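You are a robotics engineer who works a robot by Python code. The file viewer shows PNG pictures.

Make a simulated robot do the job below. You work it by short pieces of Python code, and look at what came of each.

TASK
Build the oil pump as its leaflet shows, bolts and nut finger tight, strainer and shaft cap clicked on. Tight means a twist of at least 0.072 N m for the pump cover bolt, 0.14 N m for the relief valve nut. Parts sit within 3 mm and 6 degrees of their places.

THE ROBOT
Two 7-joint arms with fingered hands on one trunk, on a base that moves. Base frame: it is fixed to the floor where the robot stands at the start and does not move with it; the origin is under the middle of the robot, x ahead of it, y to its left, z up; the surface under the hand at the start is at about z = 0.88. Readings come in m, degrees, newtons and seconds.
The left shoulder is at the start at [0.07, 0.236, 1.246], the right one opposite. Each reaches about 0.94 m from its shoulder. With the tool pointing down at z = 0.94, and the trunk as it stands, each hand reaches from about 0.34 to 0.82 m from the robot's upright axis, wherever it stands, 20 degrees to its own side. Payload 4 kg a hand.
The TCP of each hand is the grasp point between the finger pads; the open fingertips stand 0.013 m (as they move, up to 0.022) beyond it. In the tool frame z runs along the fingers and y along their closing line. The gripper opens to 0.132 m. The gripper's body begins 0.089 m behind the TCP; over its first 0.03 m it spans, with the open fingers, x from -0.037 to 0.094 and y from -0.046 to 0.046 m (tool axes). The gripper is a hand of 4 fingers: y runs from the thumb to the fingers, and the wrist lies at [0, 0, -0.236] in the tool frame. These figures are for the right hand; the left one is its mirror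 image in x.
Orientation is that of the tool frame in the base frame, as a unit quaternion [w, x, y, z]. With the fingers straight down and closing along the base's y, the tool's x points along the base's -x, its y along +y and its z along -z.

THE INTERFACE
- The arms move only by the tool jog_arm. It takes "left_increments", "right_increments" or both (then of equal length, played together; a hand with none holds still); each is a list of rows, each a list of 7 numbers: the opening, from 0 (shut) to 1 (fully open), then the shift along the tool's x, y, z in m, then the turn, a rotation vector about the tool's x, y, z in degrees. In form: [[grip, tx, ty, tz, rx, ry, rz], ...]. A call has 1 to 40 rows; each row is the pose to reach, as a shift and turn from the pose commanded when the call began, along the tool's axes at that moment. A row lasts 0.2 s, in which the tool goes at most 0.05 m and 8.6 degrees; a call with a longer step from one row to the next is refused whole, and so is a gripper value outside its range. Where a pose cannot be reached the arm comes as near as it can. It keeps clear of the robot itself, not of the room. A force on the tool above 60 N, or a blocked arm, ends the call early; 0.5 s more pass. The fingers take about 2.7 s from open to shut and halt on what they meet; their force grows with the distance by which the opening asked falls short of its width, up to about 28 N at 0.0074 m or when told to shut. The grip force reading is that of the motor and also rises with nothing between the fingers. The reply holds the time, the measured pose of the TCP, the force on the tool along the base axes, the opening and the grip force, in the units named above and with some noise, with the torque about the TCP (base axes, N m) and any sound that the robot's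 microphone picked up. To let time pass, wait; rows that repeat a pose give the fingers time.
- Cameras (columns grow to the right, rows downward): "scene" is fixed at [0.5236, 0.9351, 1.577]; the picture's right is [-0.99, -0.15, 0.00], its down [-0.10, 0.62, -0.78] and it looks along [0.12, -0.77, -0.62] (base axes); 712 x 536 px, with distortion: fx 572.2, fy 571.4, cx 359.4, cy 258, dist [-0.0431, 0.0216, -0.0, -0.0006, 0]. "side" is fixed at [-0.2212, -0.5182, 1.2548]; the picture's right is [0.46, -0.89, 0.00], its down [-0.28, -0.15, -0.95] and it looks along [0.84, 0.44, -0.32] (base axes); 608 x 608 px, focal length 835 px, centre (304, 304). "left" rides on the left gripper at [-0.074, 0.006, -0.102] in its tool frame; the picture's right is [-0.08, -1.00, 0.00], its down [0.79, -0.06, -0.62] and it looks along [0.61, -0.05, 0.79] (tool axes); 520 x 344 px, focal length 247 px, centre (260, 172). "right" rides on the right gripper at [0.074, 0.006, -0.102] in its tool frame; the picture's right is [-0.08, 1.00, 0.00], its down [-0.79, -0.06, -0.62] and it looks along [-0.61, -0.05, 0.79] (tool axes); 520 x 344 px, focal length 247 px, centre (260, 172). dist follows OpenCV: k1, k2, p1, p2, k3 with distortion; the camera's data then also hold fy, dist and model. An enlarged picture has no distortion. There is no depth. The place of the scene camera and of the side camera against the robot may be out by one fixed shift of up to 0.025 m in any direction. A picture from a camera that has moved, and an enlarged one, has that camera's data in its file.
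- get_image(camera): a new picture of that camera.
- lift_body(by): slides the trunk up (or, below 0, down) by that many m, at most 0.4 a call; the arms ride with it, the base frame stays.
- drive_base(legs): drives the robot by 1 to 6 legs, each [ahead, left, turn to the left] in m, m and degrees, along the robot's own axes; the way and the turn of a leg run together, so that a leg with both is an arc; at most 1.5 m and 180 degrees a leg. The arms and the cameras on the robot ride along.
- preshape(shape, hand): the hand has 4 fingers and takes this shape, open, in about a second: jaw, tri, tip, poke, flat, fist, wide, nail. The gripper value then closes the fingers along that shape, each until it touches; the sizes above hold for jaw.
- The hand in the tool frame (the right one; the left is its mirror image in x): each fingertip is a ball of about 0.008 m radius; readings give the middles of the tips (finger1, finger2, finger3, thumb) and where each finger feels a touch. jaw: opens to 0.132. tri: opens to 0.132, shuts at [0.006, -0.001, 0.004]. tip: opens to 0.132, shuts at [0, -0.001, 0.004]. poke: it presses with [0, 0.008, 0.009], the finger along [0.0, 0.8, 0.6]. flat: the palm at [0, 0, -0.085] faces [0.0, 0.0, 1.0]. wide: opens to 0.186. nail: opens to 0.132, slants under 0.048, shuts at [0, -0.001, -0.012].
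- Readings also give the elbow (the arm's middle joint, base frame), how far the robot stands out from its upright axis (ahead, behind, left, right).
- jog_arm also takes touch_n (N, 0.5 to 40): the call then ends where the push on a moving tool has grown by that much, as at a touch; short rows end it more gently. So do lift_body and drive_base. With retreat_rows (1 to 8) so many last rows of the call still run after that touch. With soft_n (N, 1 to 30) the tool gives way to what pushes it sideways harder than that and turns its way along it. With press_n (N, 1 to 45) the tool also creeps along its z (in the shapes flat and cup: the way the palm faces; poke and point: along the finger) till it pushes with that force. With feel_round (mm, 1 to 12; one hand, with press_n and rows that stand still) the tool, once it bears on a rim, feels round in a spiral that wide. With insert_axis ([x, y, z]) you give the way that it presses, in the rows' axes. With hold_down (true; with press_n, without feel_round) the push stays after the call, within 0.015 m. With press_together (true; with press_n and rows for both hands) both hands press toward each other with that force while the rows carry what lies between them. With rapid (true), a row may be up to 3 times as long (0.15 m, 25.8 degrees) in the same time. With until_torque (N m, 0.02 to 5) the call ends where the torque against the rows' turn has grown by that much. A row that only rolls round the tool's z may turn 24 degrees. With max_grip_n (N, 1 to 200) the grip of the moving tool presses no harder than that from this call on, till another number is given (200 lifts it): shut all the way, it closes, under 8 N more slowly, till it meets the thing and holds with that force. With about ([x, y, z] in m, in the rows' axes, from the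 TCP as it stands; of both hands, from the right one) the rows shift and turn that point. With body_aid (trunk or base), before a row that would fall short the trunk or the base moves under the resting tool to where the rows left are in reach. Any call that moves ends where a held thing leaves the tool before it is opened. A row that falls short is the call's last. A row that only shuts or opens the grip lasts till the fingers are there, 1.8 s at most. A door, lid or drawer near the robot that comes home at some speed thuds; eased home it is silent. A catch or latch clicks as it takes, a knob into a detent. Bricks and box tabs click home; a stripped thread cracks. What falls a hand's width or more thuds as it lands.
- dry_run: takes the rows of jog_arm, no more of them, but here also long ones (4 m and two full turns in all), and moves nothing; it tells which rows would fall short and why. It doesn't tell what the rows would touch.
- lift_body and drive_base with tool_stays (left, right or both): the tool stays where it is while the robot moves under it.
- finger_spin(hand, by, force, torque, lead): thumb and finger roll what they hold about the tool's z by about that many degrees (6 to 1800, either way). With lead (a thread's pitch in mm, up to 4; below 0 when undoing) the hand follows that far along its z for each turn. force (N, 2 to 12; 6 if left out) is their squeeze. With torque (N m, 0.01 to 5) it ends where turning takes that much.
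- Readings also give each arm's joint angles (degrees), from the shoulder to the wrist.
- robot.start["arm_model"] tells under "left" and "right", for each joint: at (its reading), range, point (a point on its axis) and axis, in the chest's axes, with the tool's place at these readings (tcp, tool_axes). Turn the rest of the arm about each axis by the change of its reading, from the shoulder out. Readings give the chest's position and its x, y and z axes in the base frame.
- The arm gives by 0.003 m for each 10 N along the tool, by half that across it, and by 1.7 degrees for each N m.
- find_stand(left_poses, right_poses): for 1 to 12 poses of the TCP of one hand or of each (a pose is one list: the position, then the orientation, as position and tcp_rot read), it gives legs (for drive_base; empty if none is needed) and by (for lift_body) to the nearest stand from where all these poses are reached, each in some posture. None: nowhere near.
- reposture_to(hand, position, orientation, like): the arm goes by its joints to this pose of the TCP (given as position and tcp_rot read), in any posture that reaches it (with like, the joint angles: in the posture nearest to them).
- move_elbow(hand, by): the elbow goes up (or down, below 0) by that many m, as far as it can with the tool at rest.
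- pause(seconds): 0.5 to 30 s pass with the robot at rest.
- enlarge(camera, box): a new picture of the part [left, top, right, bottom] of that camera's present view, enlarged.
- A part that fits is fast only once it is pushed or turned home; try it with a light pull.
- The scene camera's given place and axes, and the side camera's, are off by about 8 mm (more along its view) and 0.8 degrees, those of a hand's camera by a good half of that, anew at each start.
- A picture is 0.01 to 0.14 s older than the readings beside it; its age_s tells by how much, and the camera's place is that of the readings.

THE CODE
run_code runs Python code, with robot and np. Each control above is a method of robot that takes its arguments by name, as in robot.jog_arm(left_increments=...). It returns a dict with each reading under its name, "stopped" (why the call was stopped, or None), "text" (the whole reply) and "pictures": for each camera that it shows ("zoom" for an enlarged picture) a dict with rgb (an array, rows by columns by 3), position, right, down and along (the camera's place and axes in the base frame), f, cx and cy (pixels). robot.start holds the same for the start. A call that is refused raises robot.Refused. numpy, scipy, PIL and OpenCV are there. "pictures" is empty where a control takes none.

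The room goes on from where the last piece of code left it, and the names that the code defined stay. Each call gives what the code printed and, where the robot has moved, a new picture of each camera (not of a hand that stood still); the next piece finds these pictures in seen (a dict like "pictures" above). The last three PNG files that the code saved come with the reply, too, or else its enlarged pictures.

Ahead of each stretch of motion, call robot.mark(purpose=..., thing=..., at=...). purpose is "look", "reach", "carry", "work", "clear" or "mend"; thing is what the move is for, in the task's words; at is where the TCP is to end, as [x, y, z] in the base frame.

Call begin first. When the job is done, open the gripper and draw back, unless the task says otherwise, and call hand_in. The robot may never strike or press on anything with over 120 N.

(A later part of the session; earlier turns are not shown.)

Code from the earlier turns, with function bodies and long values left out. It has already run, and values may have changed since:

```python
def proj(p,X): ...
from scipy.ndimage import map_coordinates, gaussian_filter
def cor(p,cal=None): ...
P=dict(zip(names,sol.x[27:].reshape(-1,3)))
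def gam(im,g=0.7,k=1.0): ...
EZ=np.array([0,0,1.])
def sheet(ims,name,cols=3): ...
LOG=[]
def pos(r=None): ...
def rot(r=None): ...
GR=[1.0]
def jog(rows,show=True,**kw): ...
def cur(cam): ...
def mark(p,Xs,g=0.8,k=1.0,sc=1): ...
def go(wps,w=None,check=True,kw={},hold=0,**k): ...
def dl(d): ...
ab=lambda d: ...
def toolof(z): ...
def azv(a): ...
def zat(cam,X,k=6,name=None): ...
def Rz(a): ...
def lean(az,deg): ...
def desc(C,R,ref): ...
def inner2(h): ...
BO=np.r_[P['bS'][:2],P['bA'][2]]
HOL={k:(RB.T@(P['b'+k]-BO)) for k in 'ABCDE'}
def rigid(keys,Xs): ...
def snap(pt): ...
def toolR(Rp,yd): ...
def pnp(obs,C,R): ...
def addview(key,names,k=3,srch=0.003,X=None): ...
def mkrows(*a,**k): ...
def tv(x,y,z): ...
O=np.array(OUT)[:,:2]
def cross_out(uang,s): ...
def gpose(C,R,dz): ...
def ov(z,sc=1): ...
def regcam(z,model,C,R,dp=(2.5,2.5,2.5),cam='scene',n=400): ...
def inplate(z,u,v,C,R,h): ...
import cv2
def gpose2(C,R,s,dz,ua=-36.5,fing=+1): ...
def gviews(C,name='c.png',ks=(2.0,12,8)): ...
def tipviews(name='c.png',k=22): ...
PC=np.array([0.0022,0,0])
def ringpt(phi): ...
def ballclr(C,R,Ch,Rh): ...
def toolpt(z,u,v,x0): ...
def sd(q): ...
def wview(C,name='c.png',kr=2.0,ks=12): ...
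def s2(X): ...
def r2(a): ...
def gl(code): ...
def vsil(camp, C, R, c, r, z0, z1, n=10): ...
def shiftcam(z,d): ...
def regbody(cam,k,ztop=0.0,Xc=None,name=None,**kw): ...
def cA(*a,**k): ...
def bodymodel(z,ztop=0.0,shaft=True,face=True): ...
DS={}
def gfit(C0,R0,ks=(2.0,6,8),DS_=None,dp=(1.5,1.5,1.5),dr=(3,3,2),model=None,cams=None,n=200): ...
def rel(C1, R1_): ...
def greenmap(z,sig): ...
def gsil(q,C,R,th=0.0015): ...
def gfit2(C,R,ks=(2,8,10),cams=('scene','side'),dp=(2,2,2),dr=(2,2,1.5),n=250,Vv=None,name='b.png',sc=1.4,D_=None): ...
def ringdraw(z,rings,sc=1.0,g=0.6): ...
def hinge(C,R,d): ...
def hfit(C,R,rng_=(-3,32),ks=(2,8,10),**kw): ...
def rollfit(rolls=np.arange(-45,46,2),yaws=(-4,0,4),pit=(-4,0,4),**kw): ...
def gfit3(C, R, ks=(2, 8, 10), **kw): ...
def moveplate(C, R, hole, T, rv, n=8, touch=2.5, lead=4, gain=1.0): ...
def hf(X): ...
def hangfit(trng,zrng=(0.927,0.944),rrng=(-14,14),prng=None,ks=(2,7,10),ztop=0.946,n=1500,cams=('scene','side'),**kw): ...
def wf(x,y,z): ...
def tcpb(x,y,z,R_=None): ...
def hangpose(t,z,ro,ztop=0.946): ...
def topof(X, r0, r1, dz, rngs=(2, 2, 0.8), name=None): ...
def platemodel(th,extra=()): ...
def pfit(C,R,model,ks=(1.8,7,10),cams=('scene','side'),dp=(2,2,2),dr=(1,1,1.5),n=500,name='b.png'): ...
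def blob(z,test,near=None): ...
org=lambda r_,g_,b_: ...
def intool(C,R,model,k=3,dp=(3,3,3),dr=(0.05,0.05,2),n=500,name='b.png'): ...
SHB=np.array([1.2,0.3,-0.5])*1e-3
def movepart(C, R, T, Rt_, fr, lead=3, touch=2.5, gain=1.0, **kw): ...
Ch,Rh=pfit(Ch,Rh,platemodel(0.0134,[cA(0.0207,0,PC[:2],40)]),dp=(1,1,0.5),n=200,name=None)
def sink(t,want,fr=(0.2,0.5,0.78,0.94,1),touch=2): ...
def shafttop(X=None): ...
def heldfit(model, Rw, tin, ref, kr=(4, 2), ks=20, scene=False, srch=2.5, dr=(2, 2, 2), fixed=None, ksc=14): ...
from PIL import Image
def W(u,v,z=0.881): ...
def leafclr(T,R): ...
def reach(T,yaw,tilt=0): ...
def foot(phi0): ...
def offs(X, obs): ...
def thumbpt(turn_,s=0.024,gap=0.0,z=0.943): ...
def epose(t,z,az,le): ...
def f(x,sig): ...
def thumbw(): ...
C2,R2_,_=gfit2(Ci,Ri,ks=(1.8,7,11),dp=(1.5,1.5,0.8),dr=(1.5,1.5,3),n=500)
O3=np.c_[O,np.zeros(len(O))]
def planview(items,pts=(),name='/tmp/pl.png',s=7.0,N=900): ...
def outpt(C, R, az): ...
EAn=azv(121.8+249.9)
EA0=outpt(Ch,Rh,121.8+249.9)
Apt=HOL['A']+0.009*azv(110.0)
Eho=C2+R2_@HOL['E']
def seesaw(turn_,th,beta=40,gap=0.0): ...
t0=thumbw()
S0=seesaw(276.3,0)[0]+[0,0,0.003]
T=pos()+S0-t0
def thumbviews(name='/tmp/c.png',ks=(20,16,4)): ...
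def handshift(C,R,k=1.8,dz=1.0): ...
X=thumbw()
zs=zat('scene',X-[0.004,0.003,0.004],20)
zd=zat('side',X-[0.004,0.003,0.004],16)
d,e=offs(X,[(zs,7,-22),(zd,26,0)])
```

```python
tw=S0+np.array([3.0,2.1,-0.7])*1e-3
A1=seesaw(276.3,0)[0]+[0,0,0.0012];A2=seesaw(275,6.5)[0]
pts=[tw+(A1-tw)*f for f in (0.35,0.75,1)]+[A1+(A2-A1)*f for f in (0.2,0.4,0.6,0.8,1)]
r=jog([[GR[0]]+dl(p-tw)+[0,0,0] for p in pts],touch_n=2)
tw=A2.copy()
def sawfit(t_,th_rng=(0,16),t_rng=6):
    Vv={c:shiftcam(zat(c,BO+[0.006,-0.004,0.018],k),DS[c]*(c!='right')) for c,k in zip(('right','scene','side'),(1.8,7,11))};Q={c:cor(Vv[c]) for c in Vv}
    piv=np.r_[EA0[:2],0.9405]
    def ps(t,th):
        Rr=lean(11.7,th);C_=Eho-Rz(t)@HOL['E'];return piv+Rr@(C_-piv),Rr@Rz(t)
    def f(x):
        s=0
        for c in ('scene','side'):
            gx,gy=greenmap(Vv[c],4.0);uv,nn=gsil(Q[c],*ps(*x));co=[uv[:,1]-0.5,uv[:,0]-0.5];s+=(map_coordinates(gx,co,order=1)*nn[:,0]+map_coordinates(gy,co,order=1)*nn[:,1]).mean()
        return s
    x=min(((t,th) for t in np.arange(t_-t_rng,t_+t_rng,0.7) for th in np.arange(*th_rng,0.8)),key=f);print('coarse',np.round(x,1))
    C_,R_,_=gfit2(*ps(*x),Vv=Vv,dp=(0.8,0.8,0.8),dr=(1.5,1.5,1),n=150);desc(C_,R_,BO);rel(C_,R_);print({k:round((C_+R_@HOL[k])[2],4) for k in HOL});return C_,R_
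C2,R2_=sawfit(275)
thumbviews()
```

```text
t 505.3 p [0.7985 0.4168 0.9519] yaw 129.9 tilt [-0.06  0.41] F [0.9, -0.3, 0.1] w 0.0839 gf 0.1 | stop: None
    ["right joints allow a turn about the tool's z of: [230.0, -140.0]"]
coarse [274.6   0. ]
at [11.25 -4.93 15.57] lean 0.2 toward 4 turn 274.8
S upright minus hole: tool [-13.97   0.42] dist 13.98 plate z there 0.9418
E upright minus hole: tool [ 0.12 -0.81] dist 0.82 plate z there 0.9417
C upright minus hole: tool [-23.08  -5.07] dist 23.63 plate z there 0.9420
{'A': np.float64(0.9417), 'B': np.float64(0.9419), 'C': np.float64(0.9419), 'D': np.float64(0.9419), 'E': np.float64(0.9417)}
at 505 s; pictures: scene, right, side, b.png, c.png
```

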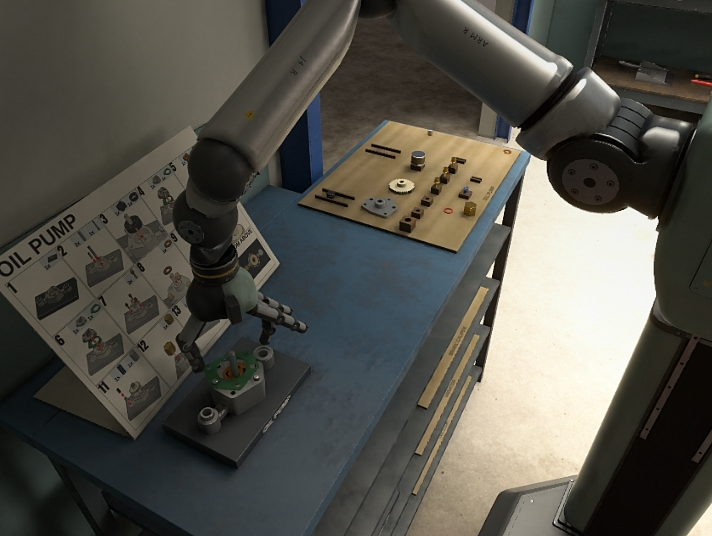

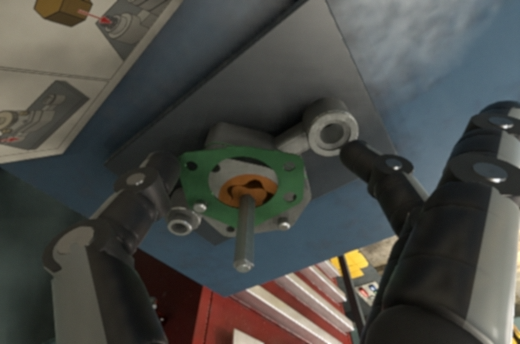

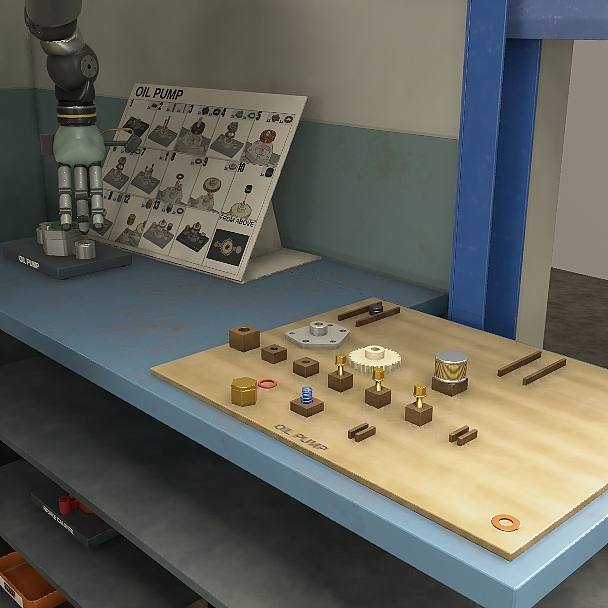

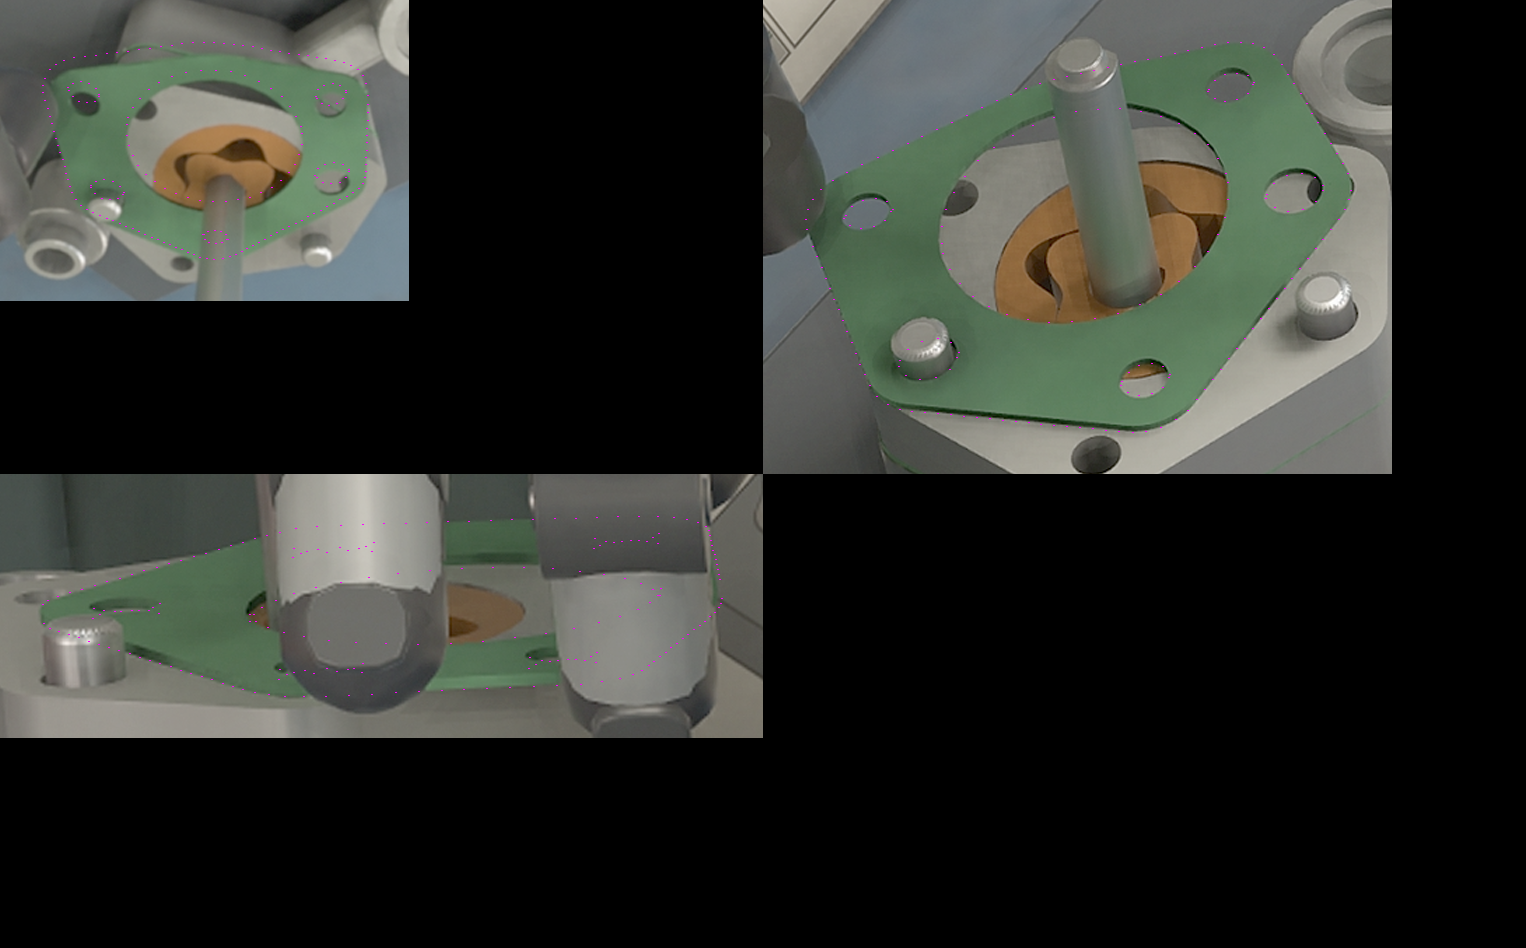

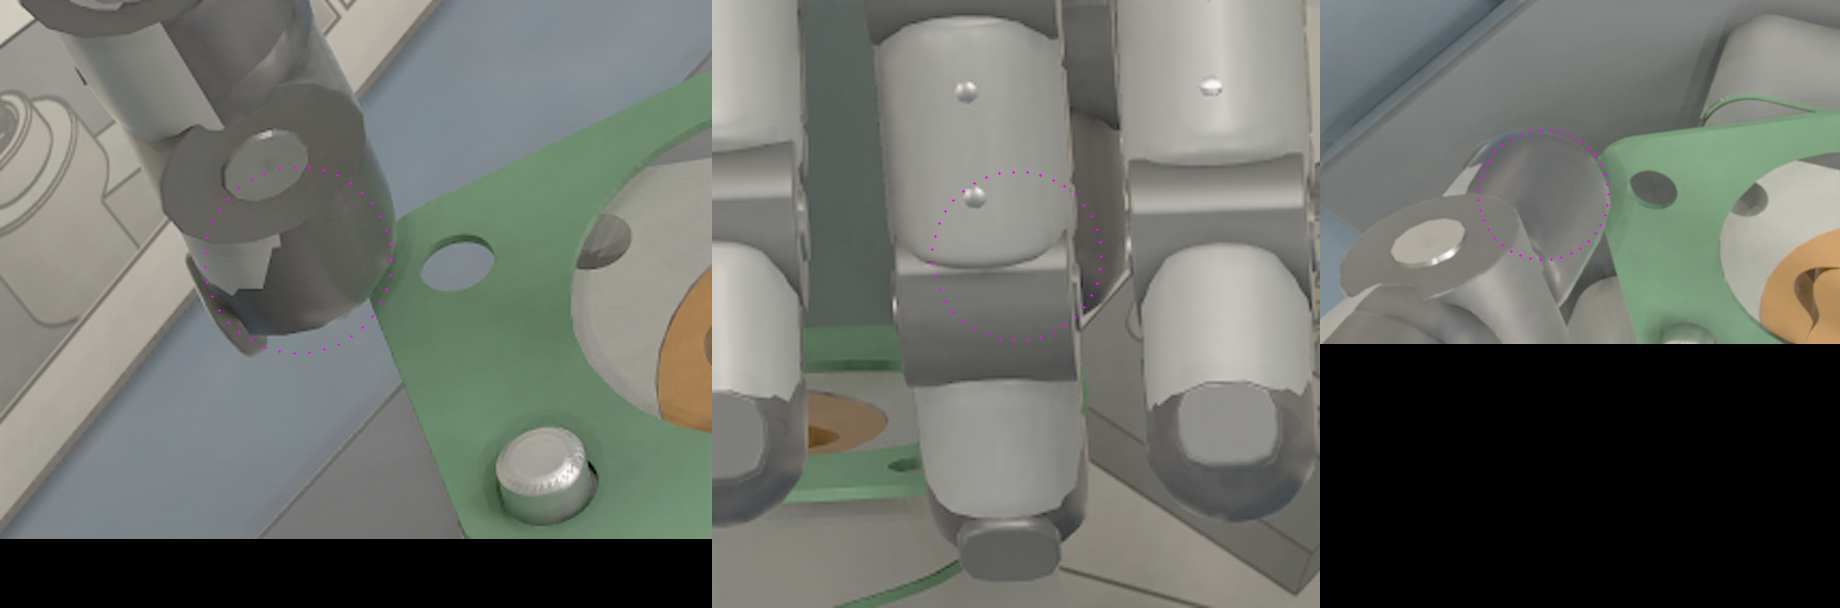

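```python
X=thumbw();zs=zat('scene',X-[0.004,0.003,0.004],20);zd=zat('side',X-[0.004,0.003,0.004],16)
d,e=offs(X,[(zs,-14,-19),(zd,26,-6)]);print('fixed cams',((X+d-BO)*1e3).round(1),e)
sh=handshift(C2,R2_,dz=1.5);print('hand cam',((X-SHB+sh-BO)*1e3).round(1));print('planned',((A2-BO)*1e3).round(1))
Ol=C2+O3@R2_.T;Of=np.vstack([Ol+(np.roll(Ol,-1,0)-Ol)*f for f in np.linspace(0,1,20)])
for Y in (X+d,X-SHB+sh):
    i=np.argmin(np.linalg.norm(Of-Y,axis=1));v=Y-Of[i];print('dist %.2f beta %.0f az %.0f'%(np.linalg.norm(v)*1e3,np.degrees(np.arctan2(np.hypot(*v[:2]),v[2])),np.degrees(np.arctan2(v[1],v[0]))),'overhang %.1f'%((Of[i]-EA0)@EAn*1e3))
ims=[gam(zat('scene',X-[0.003,0.002,0.005],40)['rgb'],0.45),cv2.resize(gam(zat('right',X-[0.004,0.003,0.005],7)['rgb'],0.5),None,fx=1.5,fy=1.5)]
sheet(ims,'/tmp/a.png',2)
```

```text
fixed cams [55.2 -0.5 21.6] [-0.2103 -0.338  -0.2999  0.318 ]
hand cam [53.7 -1.  21.3]
planned [54.8  1.2 21. ]
dist 8.78 beta 46 az 21 overhang 12.4
dist 7.47 beta 38 az 21 overhang 12.4
at 505 s; pictures: b.png, a.png
```

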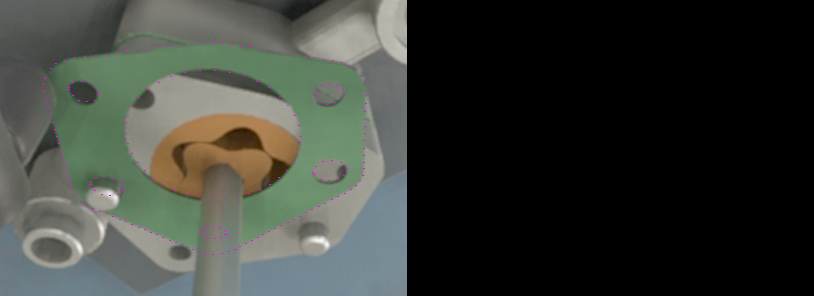

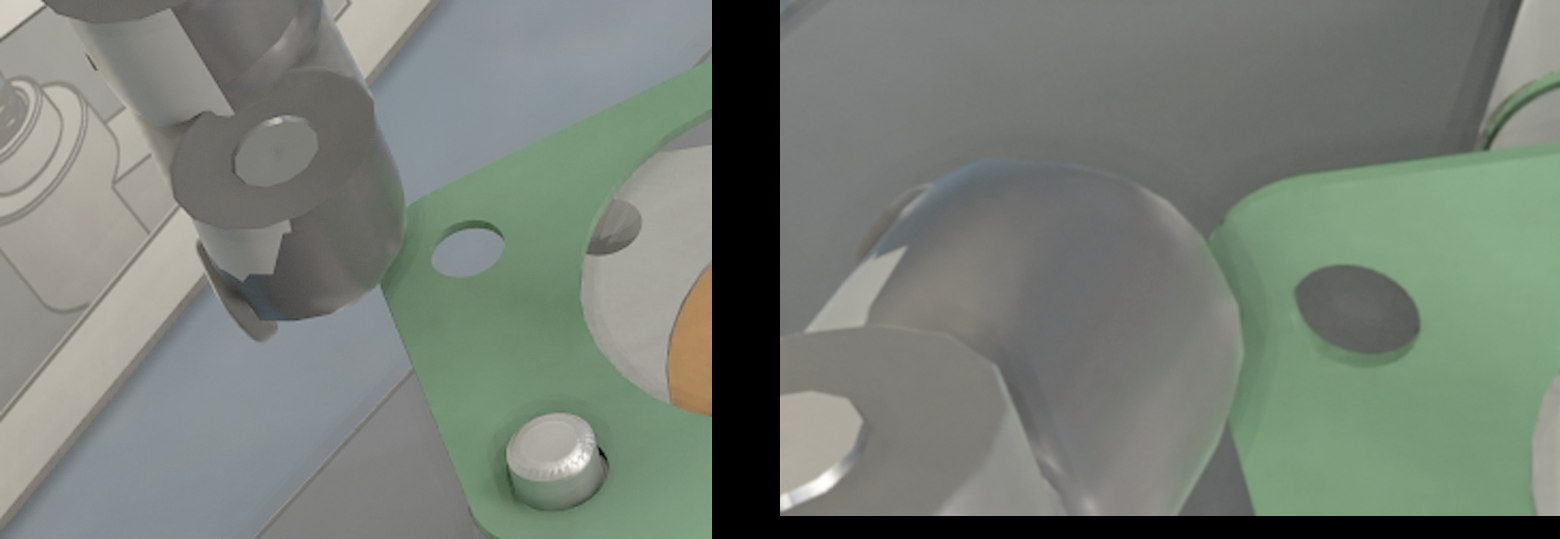

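```python
tw=X+d;Eho=C2+R2_@HOL['E'];Eho[2]=0.9418
A1=seesaw(274.8,0,beta=18)[0]+[0,0,0.0012];A2=seesaw(274.8,7.5,beta=18)[0];print(((A1-tw)*1e3).round(1),((A2-tw)*1e3).round(1))
pts=[tw+(A1-tw)*np.array([f,f,g]) for f,g in ((0.1,0.55),(0.5,0.95),(0.9,1.05),(1,1))]+[A1+(A2-A1)*f for f in (0.3,0.65,1)]
r=jog([[GR[0]]+dl(p-tw)+[0,0,0] for p in pts],touch_n=2)
tw=A2.copy()
C2,R2_=sawfit(274)
thumbviews()
```

```text
[-3.6 -0.2  3.6] [-3.6 -0.2  0.7]
t 507.2 p [0.7946 0.4171 0.9546] yaw 129.9 tilt [-0.06  0.41] F [0.3, 0.1, 0.2] w 0.0839 gf 0.1 | stop: None
    ["right joints allow a turn about the tool's z of: [230.0, -140.0]"]
coarse [274.3   0. ]
at [10.97 -4.83 15.62] lean 0.2 toward 30 turn 274.4
S upright minus hole: tool [-13.67   0.35] dist 13.67 plate z there 0.9419
E upright minus hole: tool [ 0.23 -0.78] dist 0.81 plate z there 0.9418
C upright minus hole: tool [-22.58  -5.05] dist 23.14 plate z there 0.9420
{'A': np.float64(0.9417), 'B': np.float64(0.9419), 'C': np.float64(0.942), 'D': np.float64(0.9419), 'E': np.float64(0.9418)}
at 507 s; pictures: scene, right, side, b.png, c.png
```

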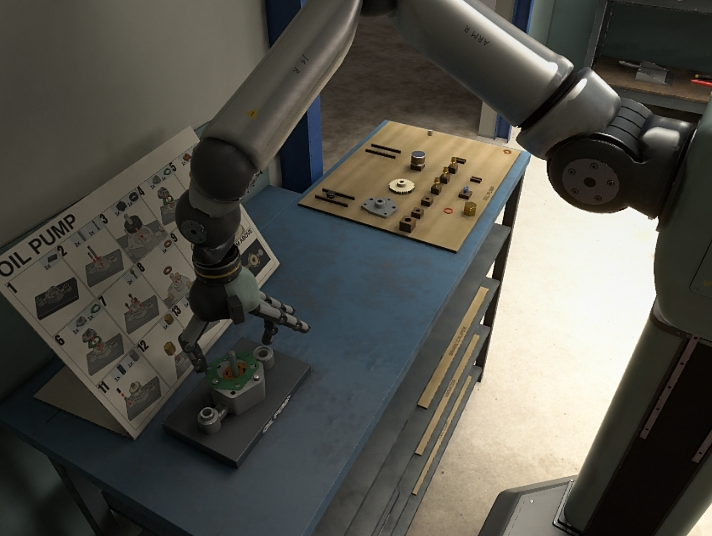

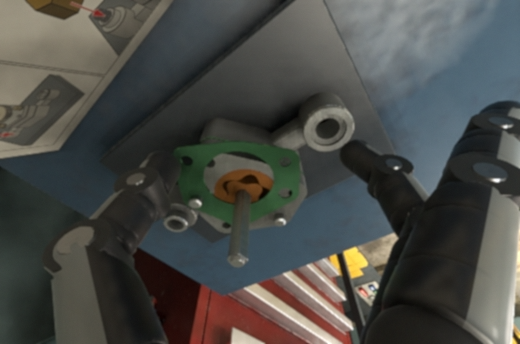

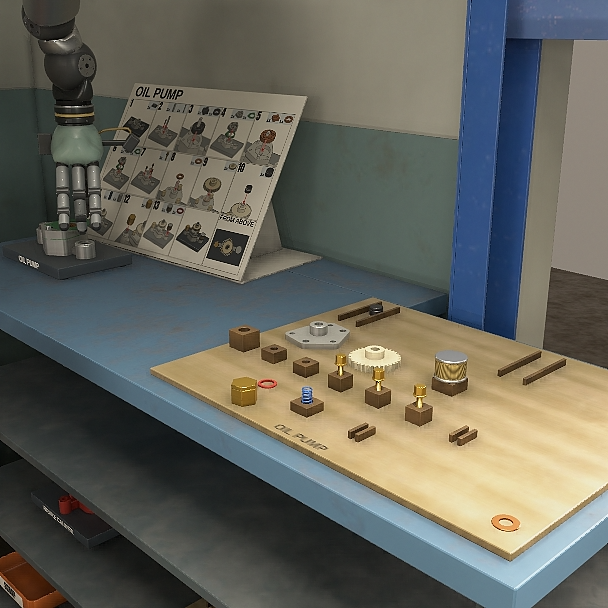

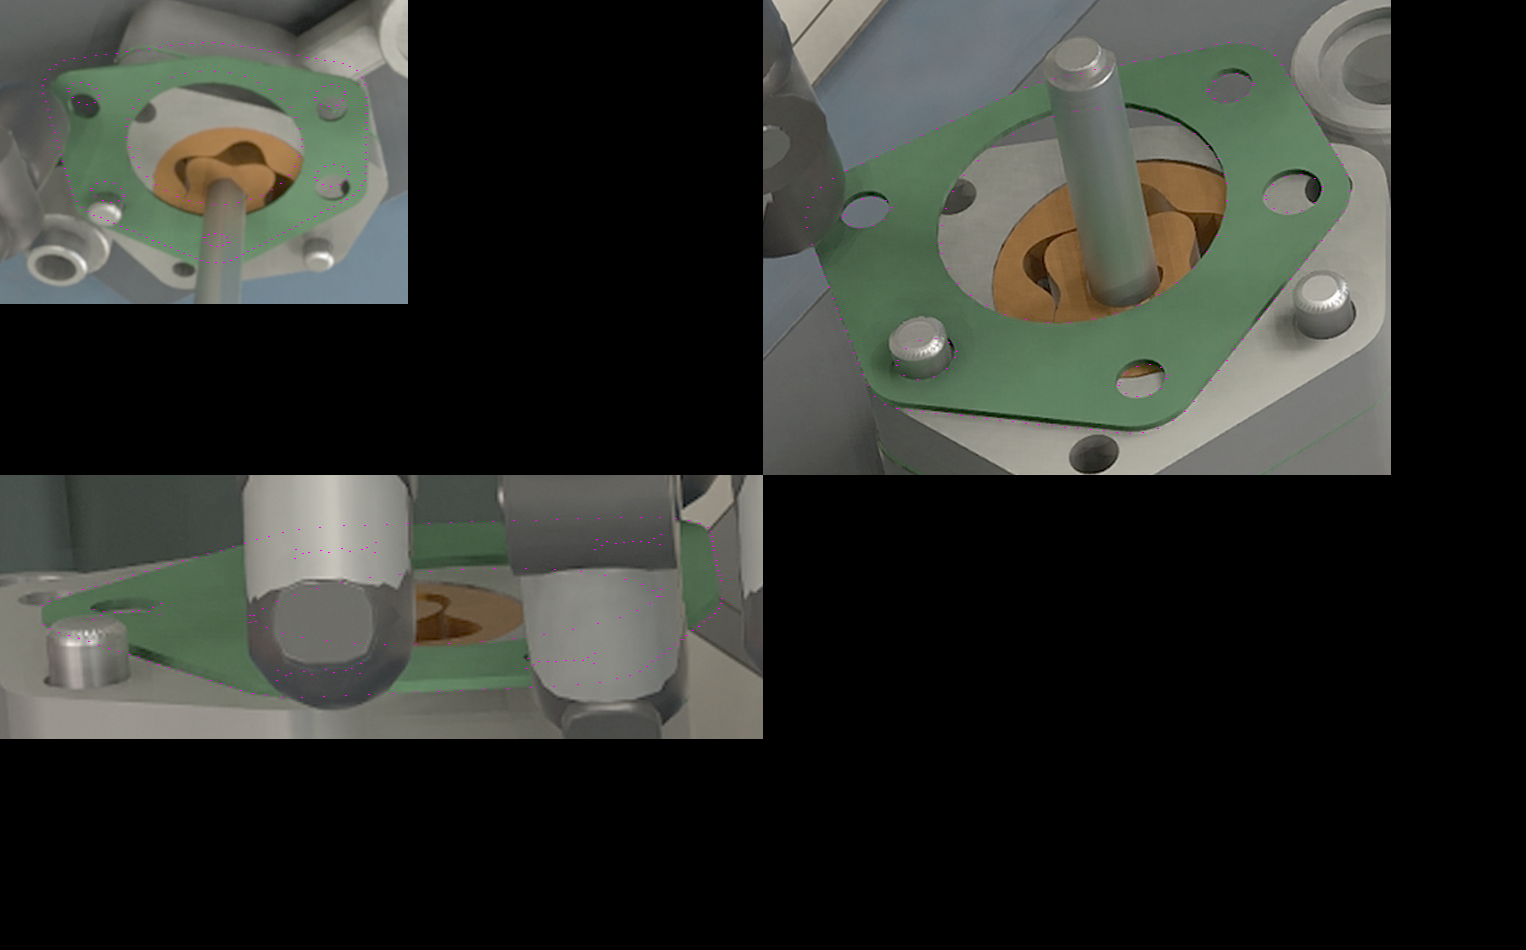

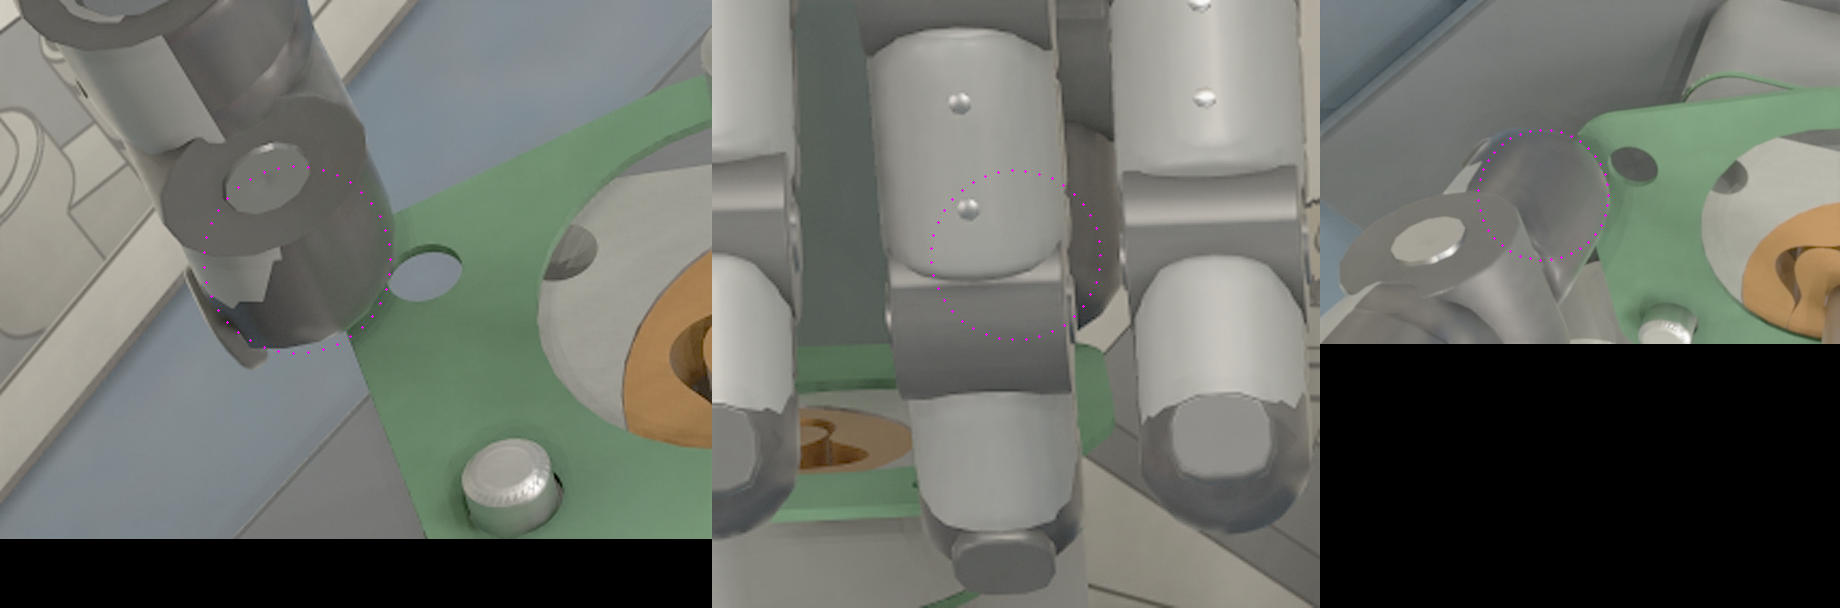

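```python
def thumbrel(so,do):
    X=thumbw();zs=zat('scene',X-[0.004,0.003,0.004],20);zd=zat('side',X-[0.004,0.003,0.004],16)
    d,e=offs(X,[(zs,)+so,(zd,)+do]);Y=X+d;print('fixed cams',((Y-BO)*1e3).round(1),e.round(1),'planned',((tw-BO)*1e3).round(1))
    Ol=C2+O3@R2_.T;Of=np.vstack([Ol+(np.roll(Ol,-1,0)-Ol)*f for f in np.linspace(0,1,20)])
    i=np.argmin(np.linalg.norm(Of-Y,axis=1));v=Y-Of[i];print('dist %.2f beta %.0f az %.0f'%(np.linalg.norm(v)*1e3,np.degrees(np.arctan2(np.hypot(*v[:2]),v[2])),np.degrees(np.arctan2(v[1],v[0]))),'overhang %.1f'%((Of[i]-EA0)@EAn*1e3));return Y
Y=thumbrel((-14,-7),(18,5))
ims=[gam(zat('side',Y-[0,0,0.005],25)['rgb'],0.45),cv2.resize(gam(zat('right',Y-[0.004,0.003,0.005],7)['rgb'],0.5),None,fx=1.5,fy=1.5)]
sheet(ims,'/tmp/a.png',2)
```

```text
fixed cams [51.1  0.6 23.2] [ 0.9  1.4  1.3 -1.4] planned [51.6 -0.7 22.3]
dist 8.38 beta 22 az 29 overhang 11.7
at 507 s; pictures: a.png
```

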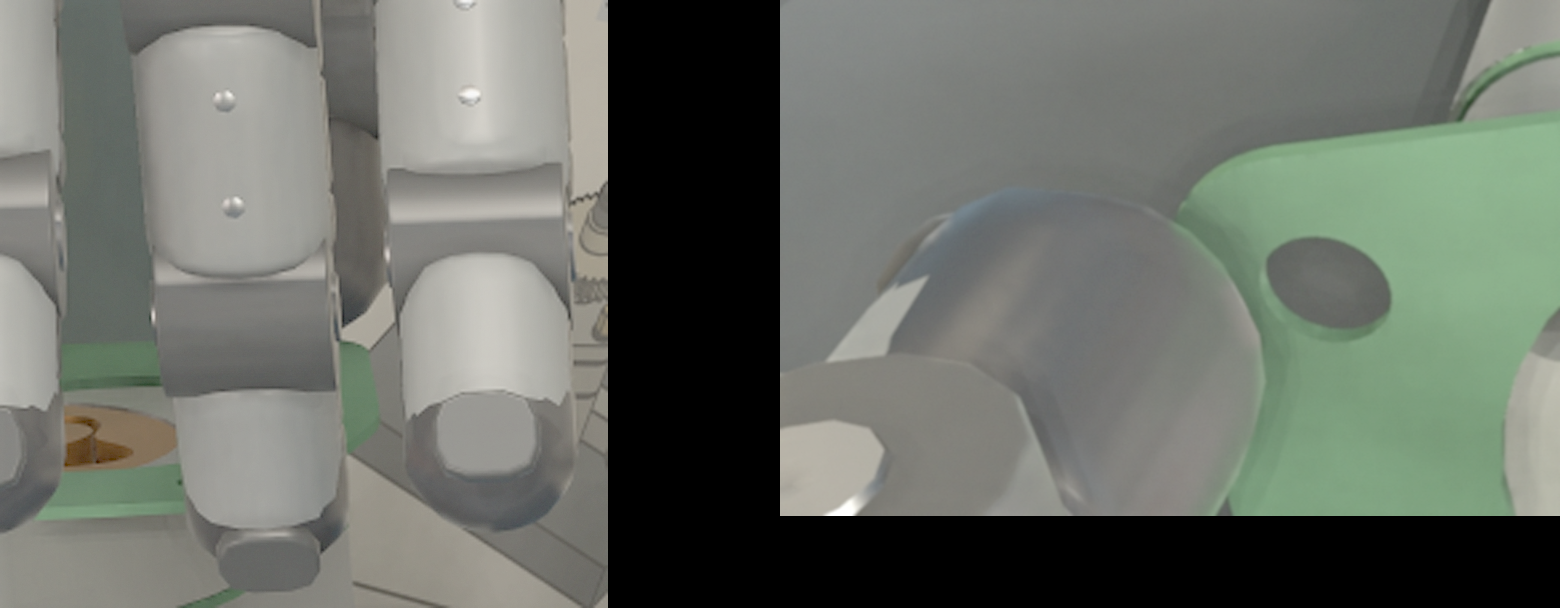

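```python
dd=np.array([0,-0.0003,-0.0021])
r=jog([[GR[0]]+dl(dd*f)+[0,0,0] for f in (0.4,0.8,1)],touch_n=2)
tw=Y+dd
C2,R2_=sawfit(274)
thumbviews()
```

```text
t 508.0 p [0.7947 0.4159 0.9505] yaw 129.9 tilt [-0.06  0.41] F [-0.4, 0.2, -0.2] w 0.0839 gf 0.1 | stop: None
    ["right joints allow a turn about the tool's z of: [230.0, -140.0]"]
coarse [273.6  12. ]
at [11.27 -4.51 21.46] lean 11.9 toward 11 turn 273.4
S upright minus hole: tool [-13.74   0.75] dist 13.84 plate z there 0.9493
E upright minus hole: tool [-0.17 -0.5 ] dist 0.54 plate z there 0.9437
C upright minus hole: tool [-22.47  -3.84] dist 22.84 plate z there 0.9557
{'A': np.float64(0.9411), 'B': np.float64(0.9517), 'C': np.float64(0.9541), 'D': np.float64(0.9503), 'E': np.float64(0.9437)}
at 508 s; pictures: scene, side, b.png, c.png
```

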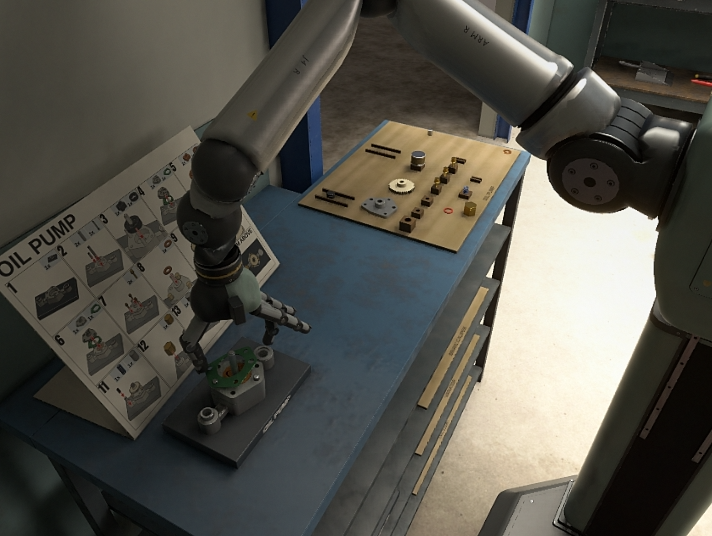

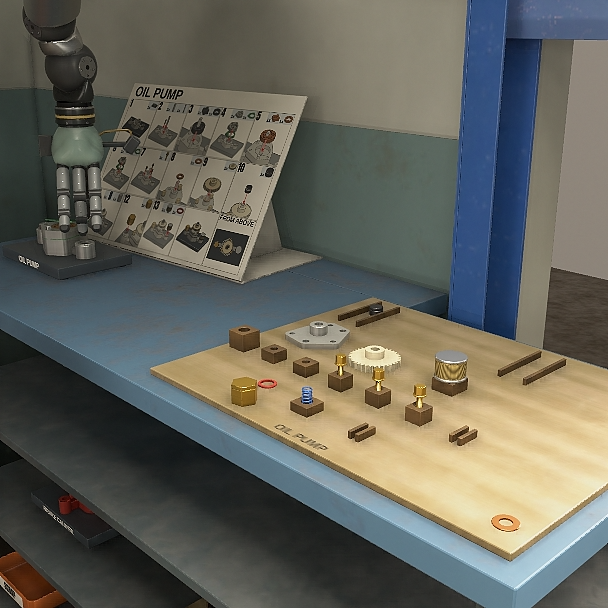

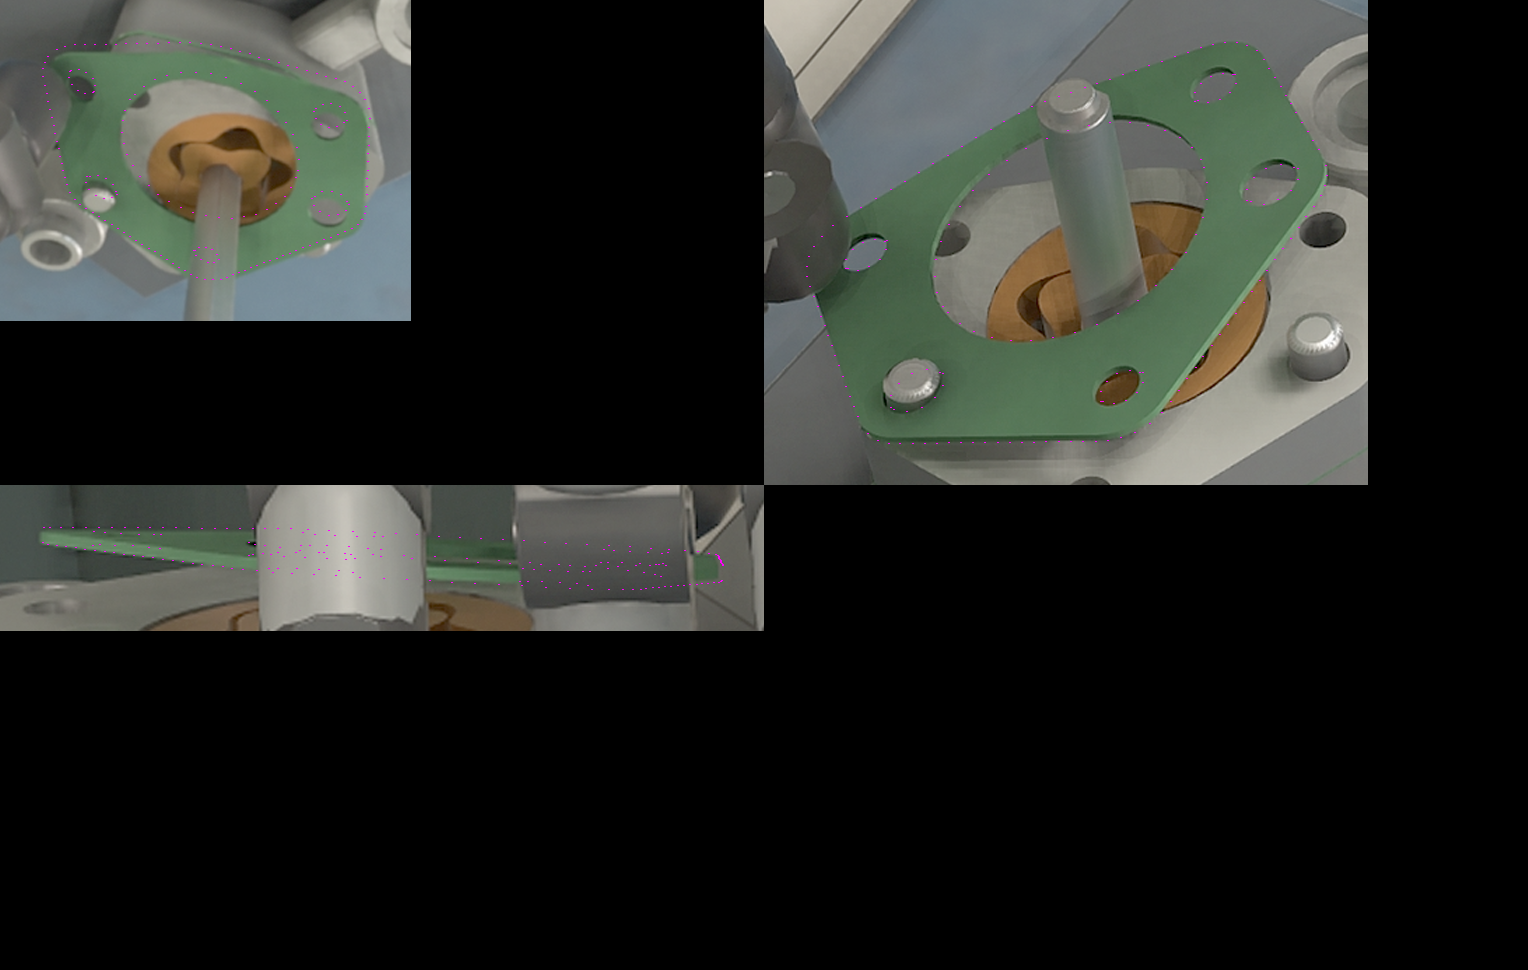

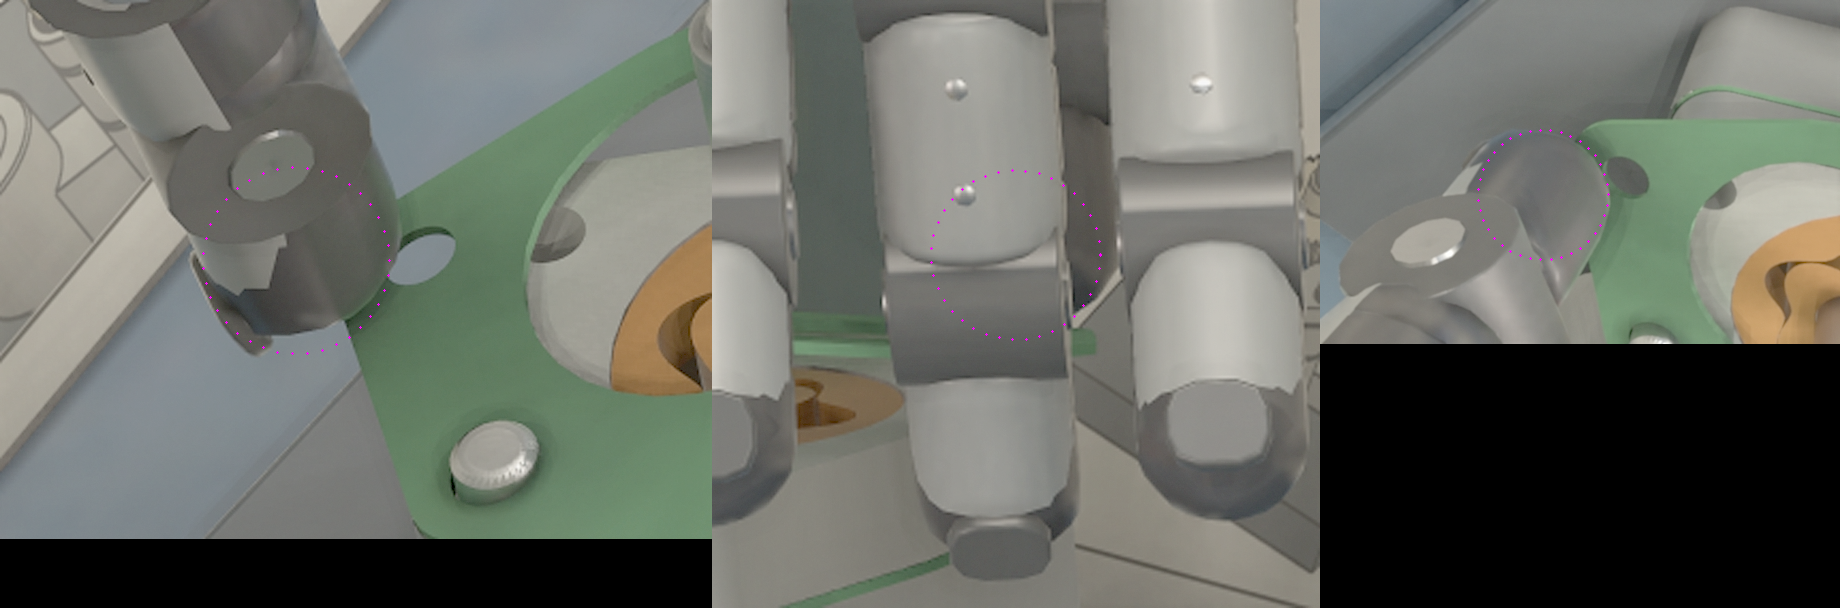

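```python
Eho=C2+R2_@HOL['E'];Eho[2]=0.9418
B0=seesaw(273.4,11.9,beta=22)[0];pts=[seesaw(273.4-14*f,11.9-0.8*f,beta=22)[0] for f in (0.06,0.18,0.33,0.5,0.67,0.82,0.94,1)];print(((pts[-1]-B0)*1e3).round(1))
r=jog([[GR[0]]+dl(p-B0)+[0,0,0] for p in pts],touch_n=2)
tw=tw+pts[-1]-B0
C2,R2_=sawfit(262,th_rng=(0,22),t_rng=9)
thumbviews()
```

```text
[-5.7 -6.4  1.5]
t 509.9 p [0.7892 0.41   0.9522] yaw 129.9 tilt [-0.06  0.41] F [-0.5, 0.3, 0.8] w 0.0839 gf 0.1 | stop: None
    ["right joints allow a turn about the tool's z of: [230.0, -140.0]"]
coarse [270.5  21.6]
at [11.53 -3.56 26.45] lean 21.9 toward 11 turn 270.9
S upright minus hole: tool [-13.44   1.63] dist 13.89 plate z there 0.9560
E upright minus hole: tool [-0.64  0.01] dist 0.66 plate z there 0.9453
C upright minus hole: tool [-21.73  -1.02] dist 22.08 plate z there 0.9682
{'A': np.float64(0.9409), 'B': np.float64(0.9603), 'C': np.float64(0.9642), 'D': np.float64(0.9569), 'E': np.float64(0.9452)}
at 510 s; pictures: scene, right, side, b.png, c.png
```

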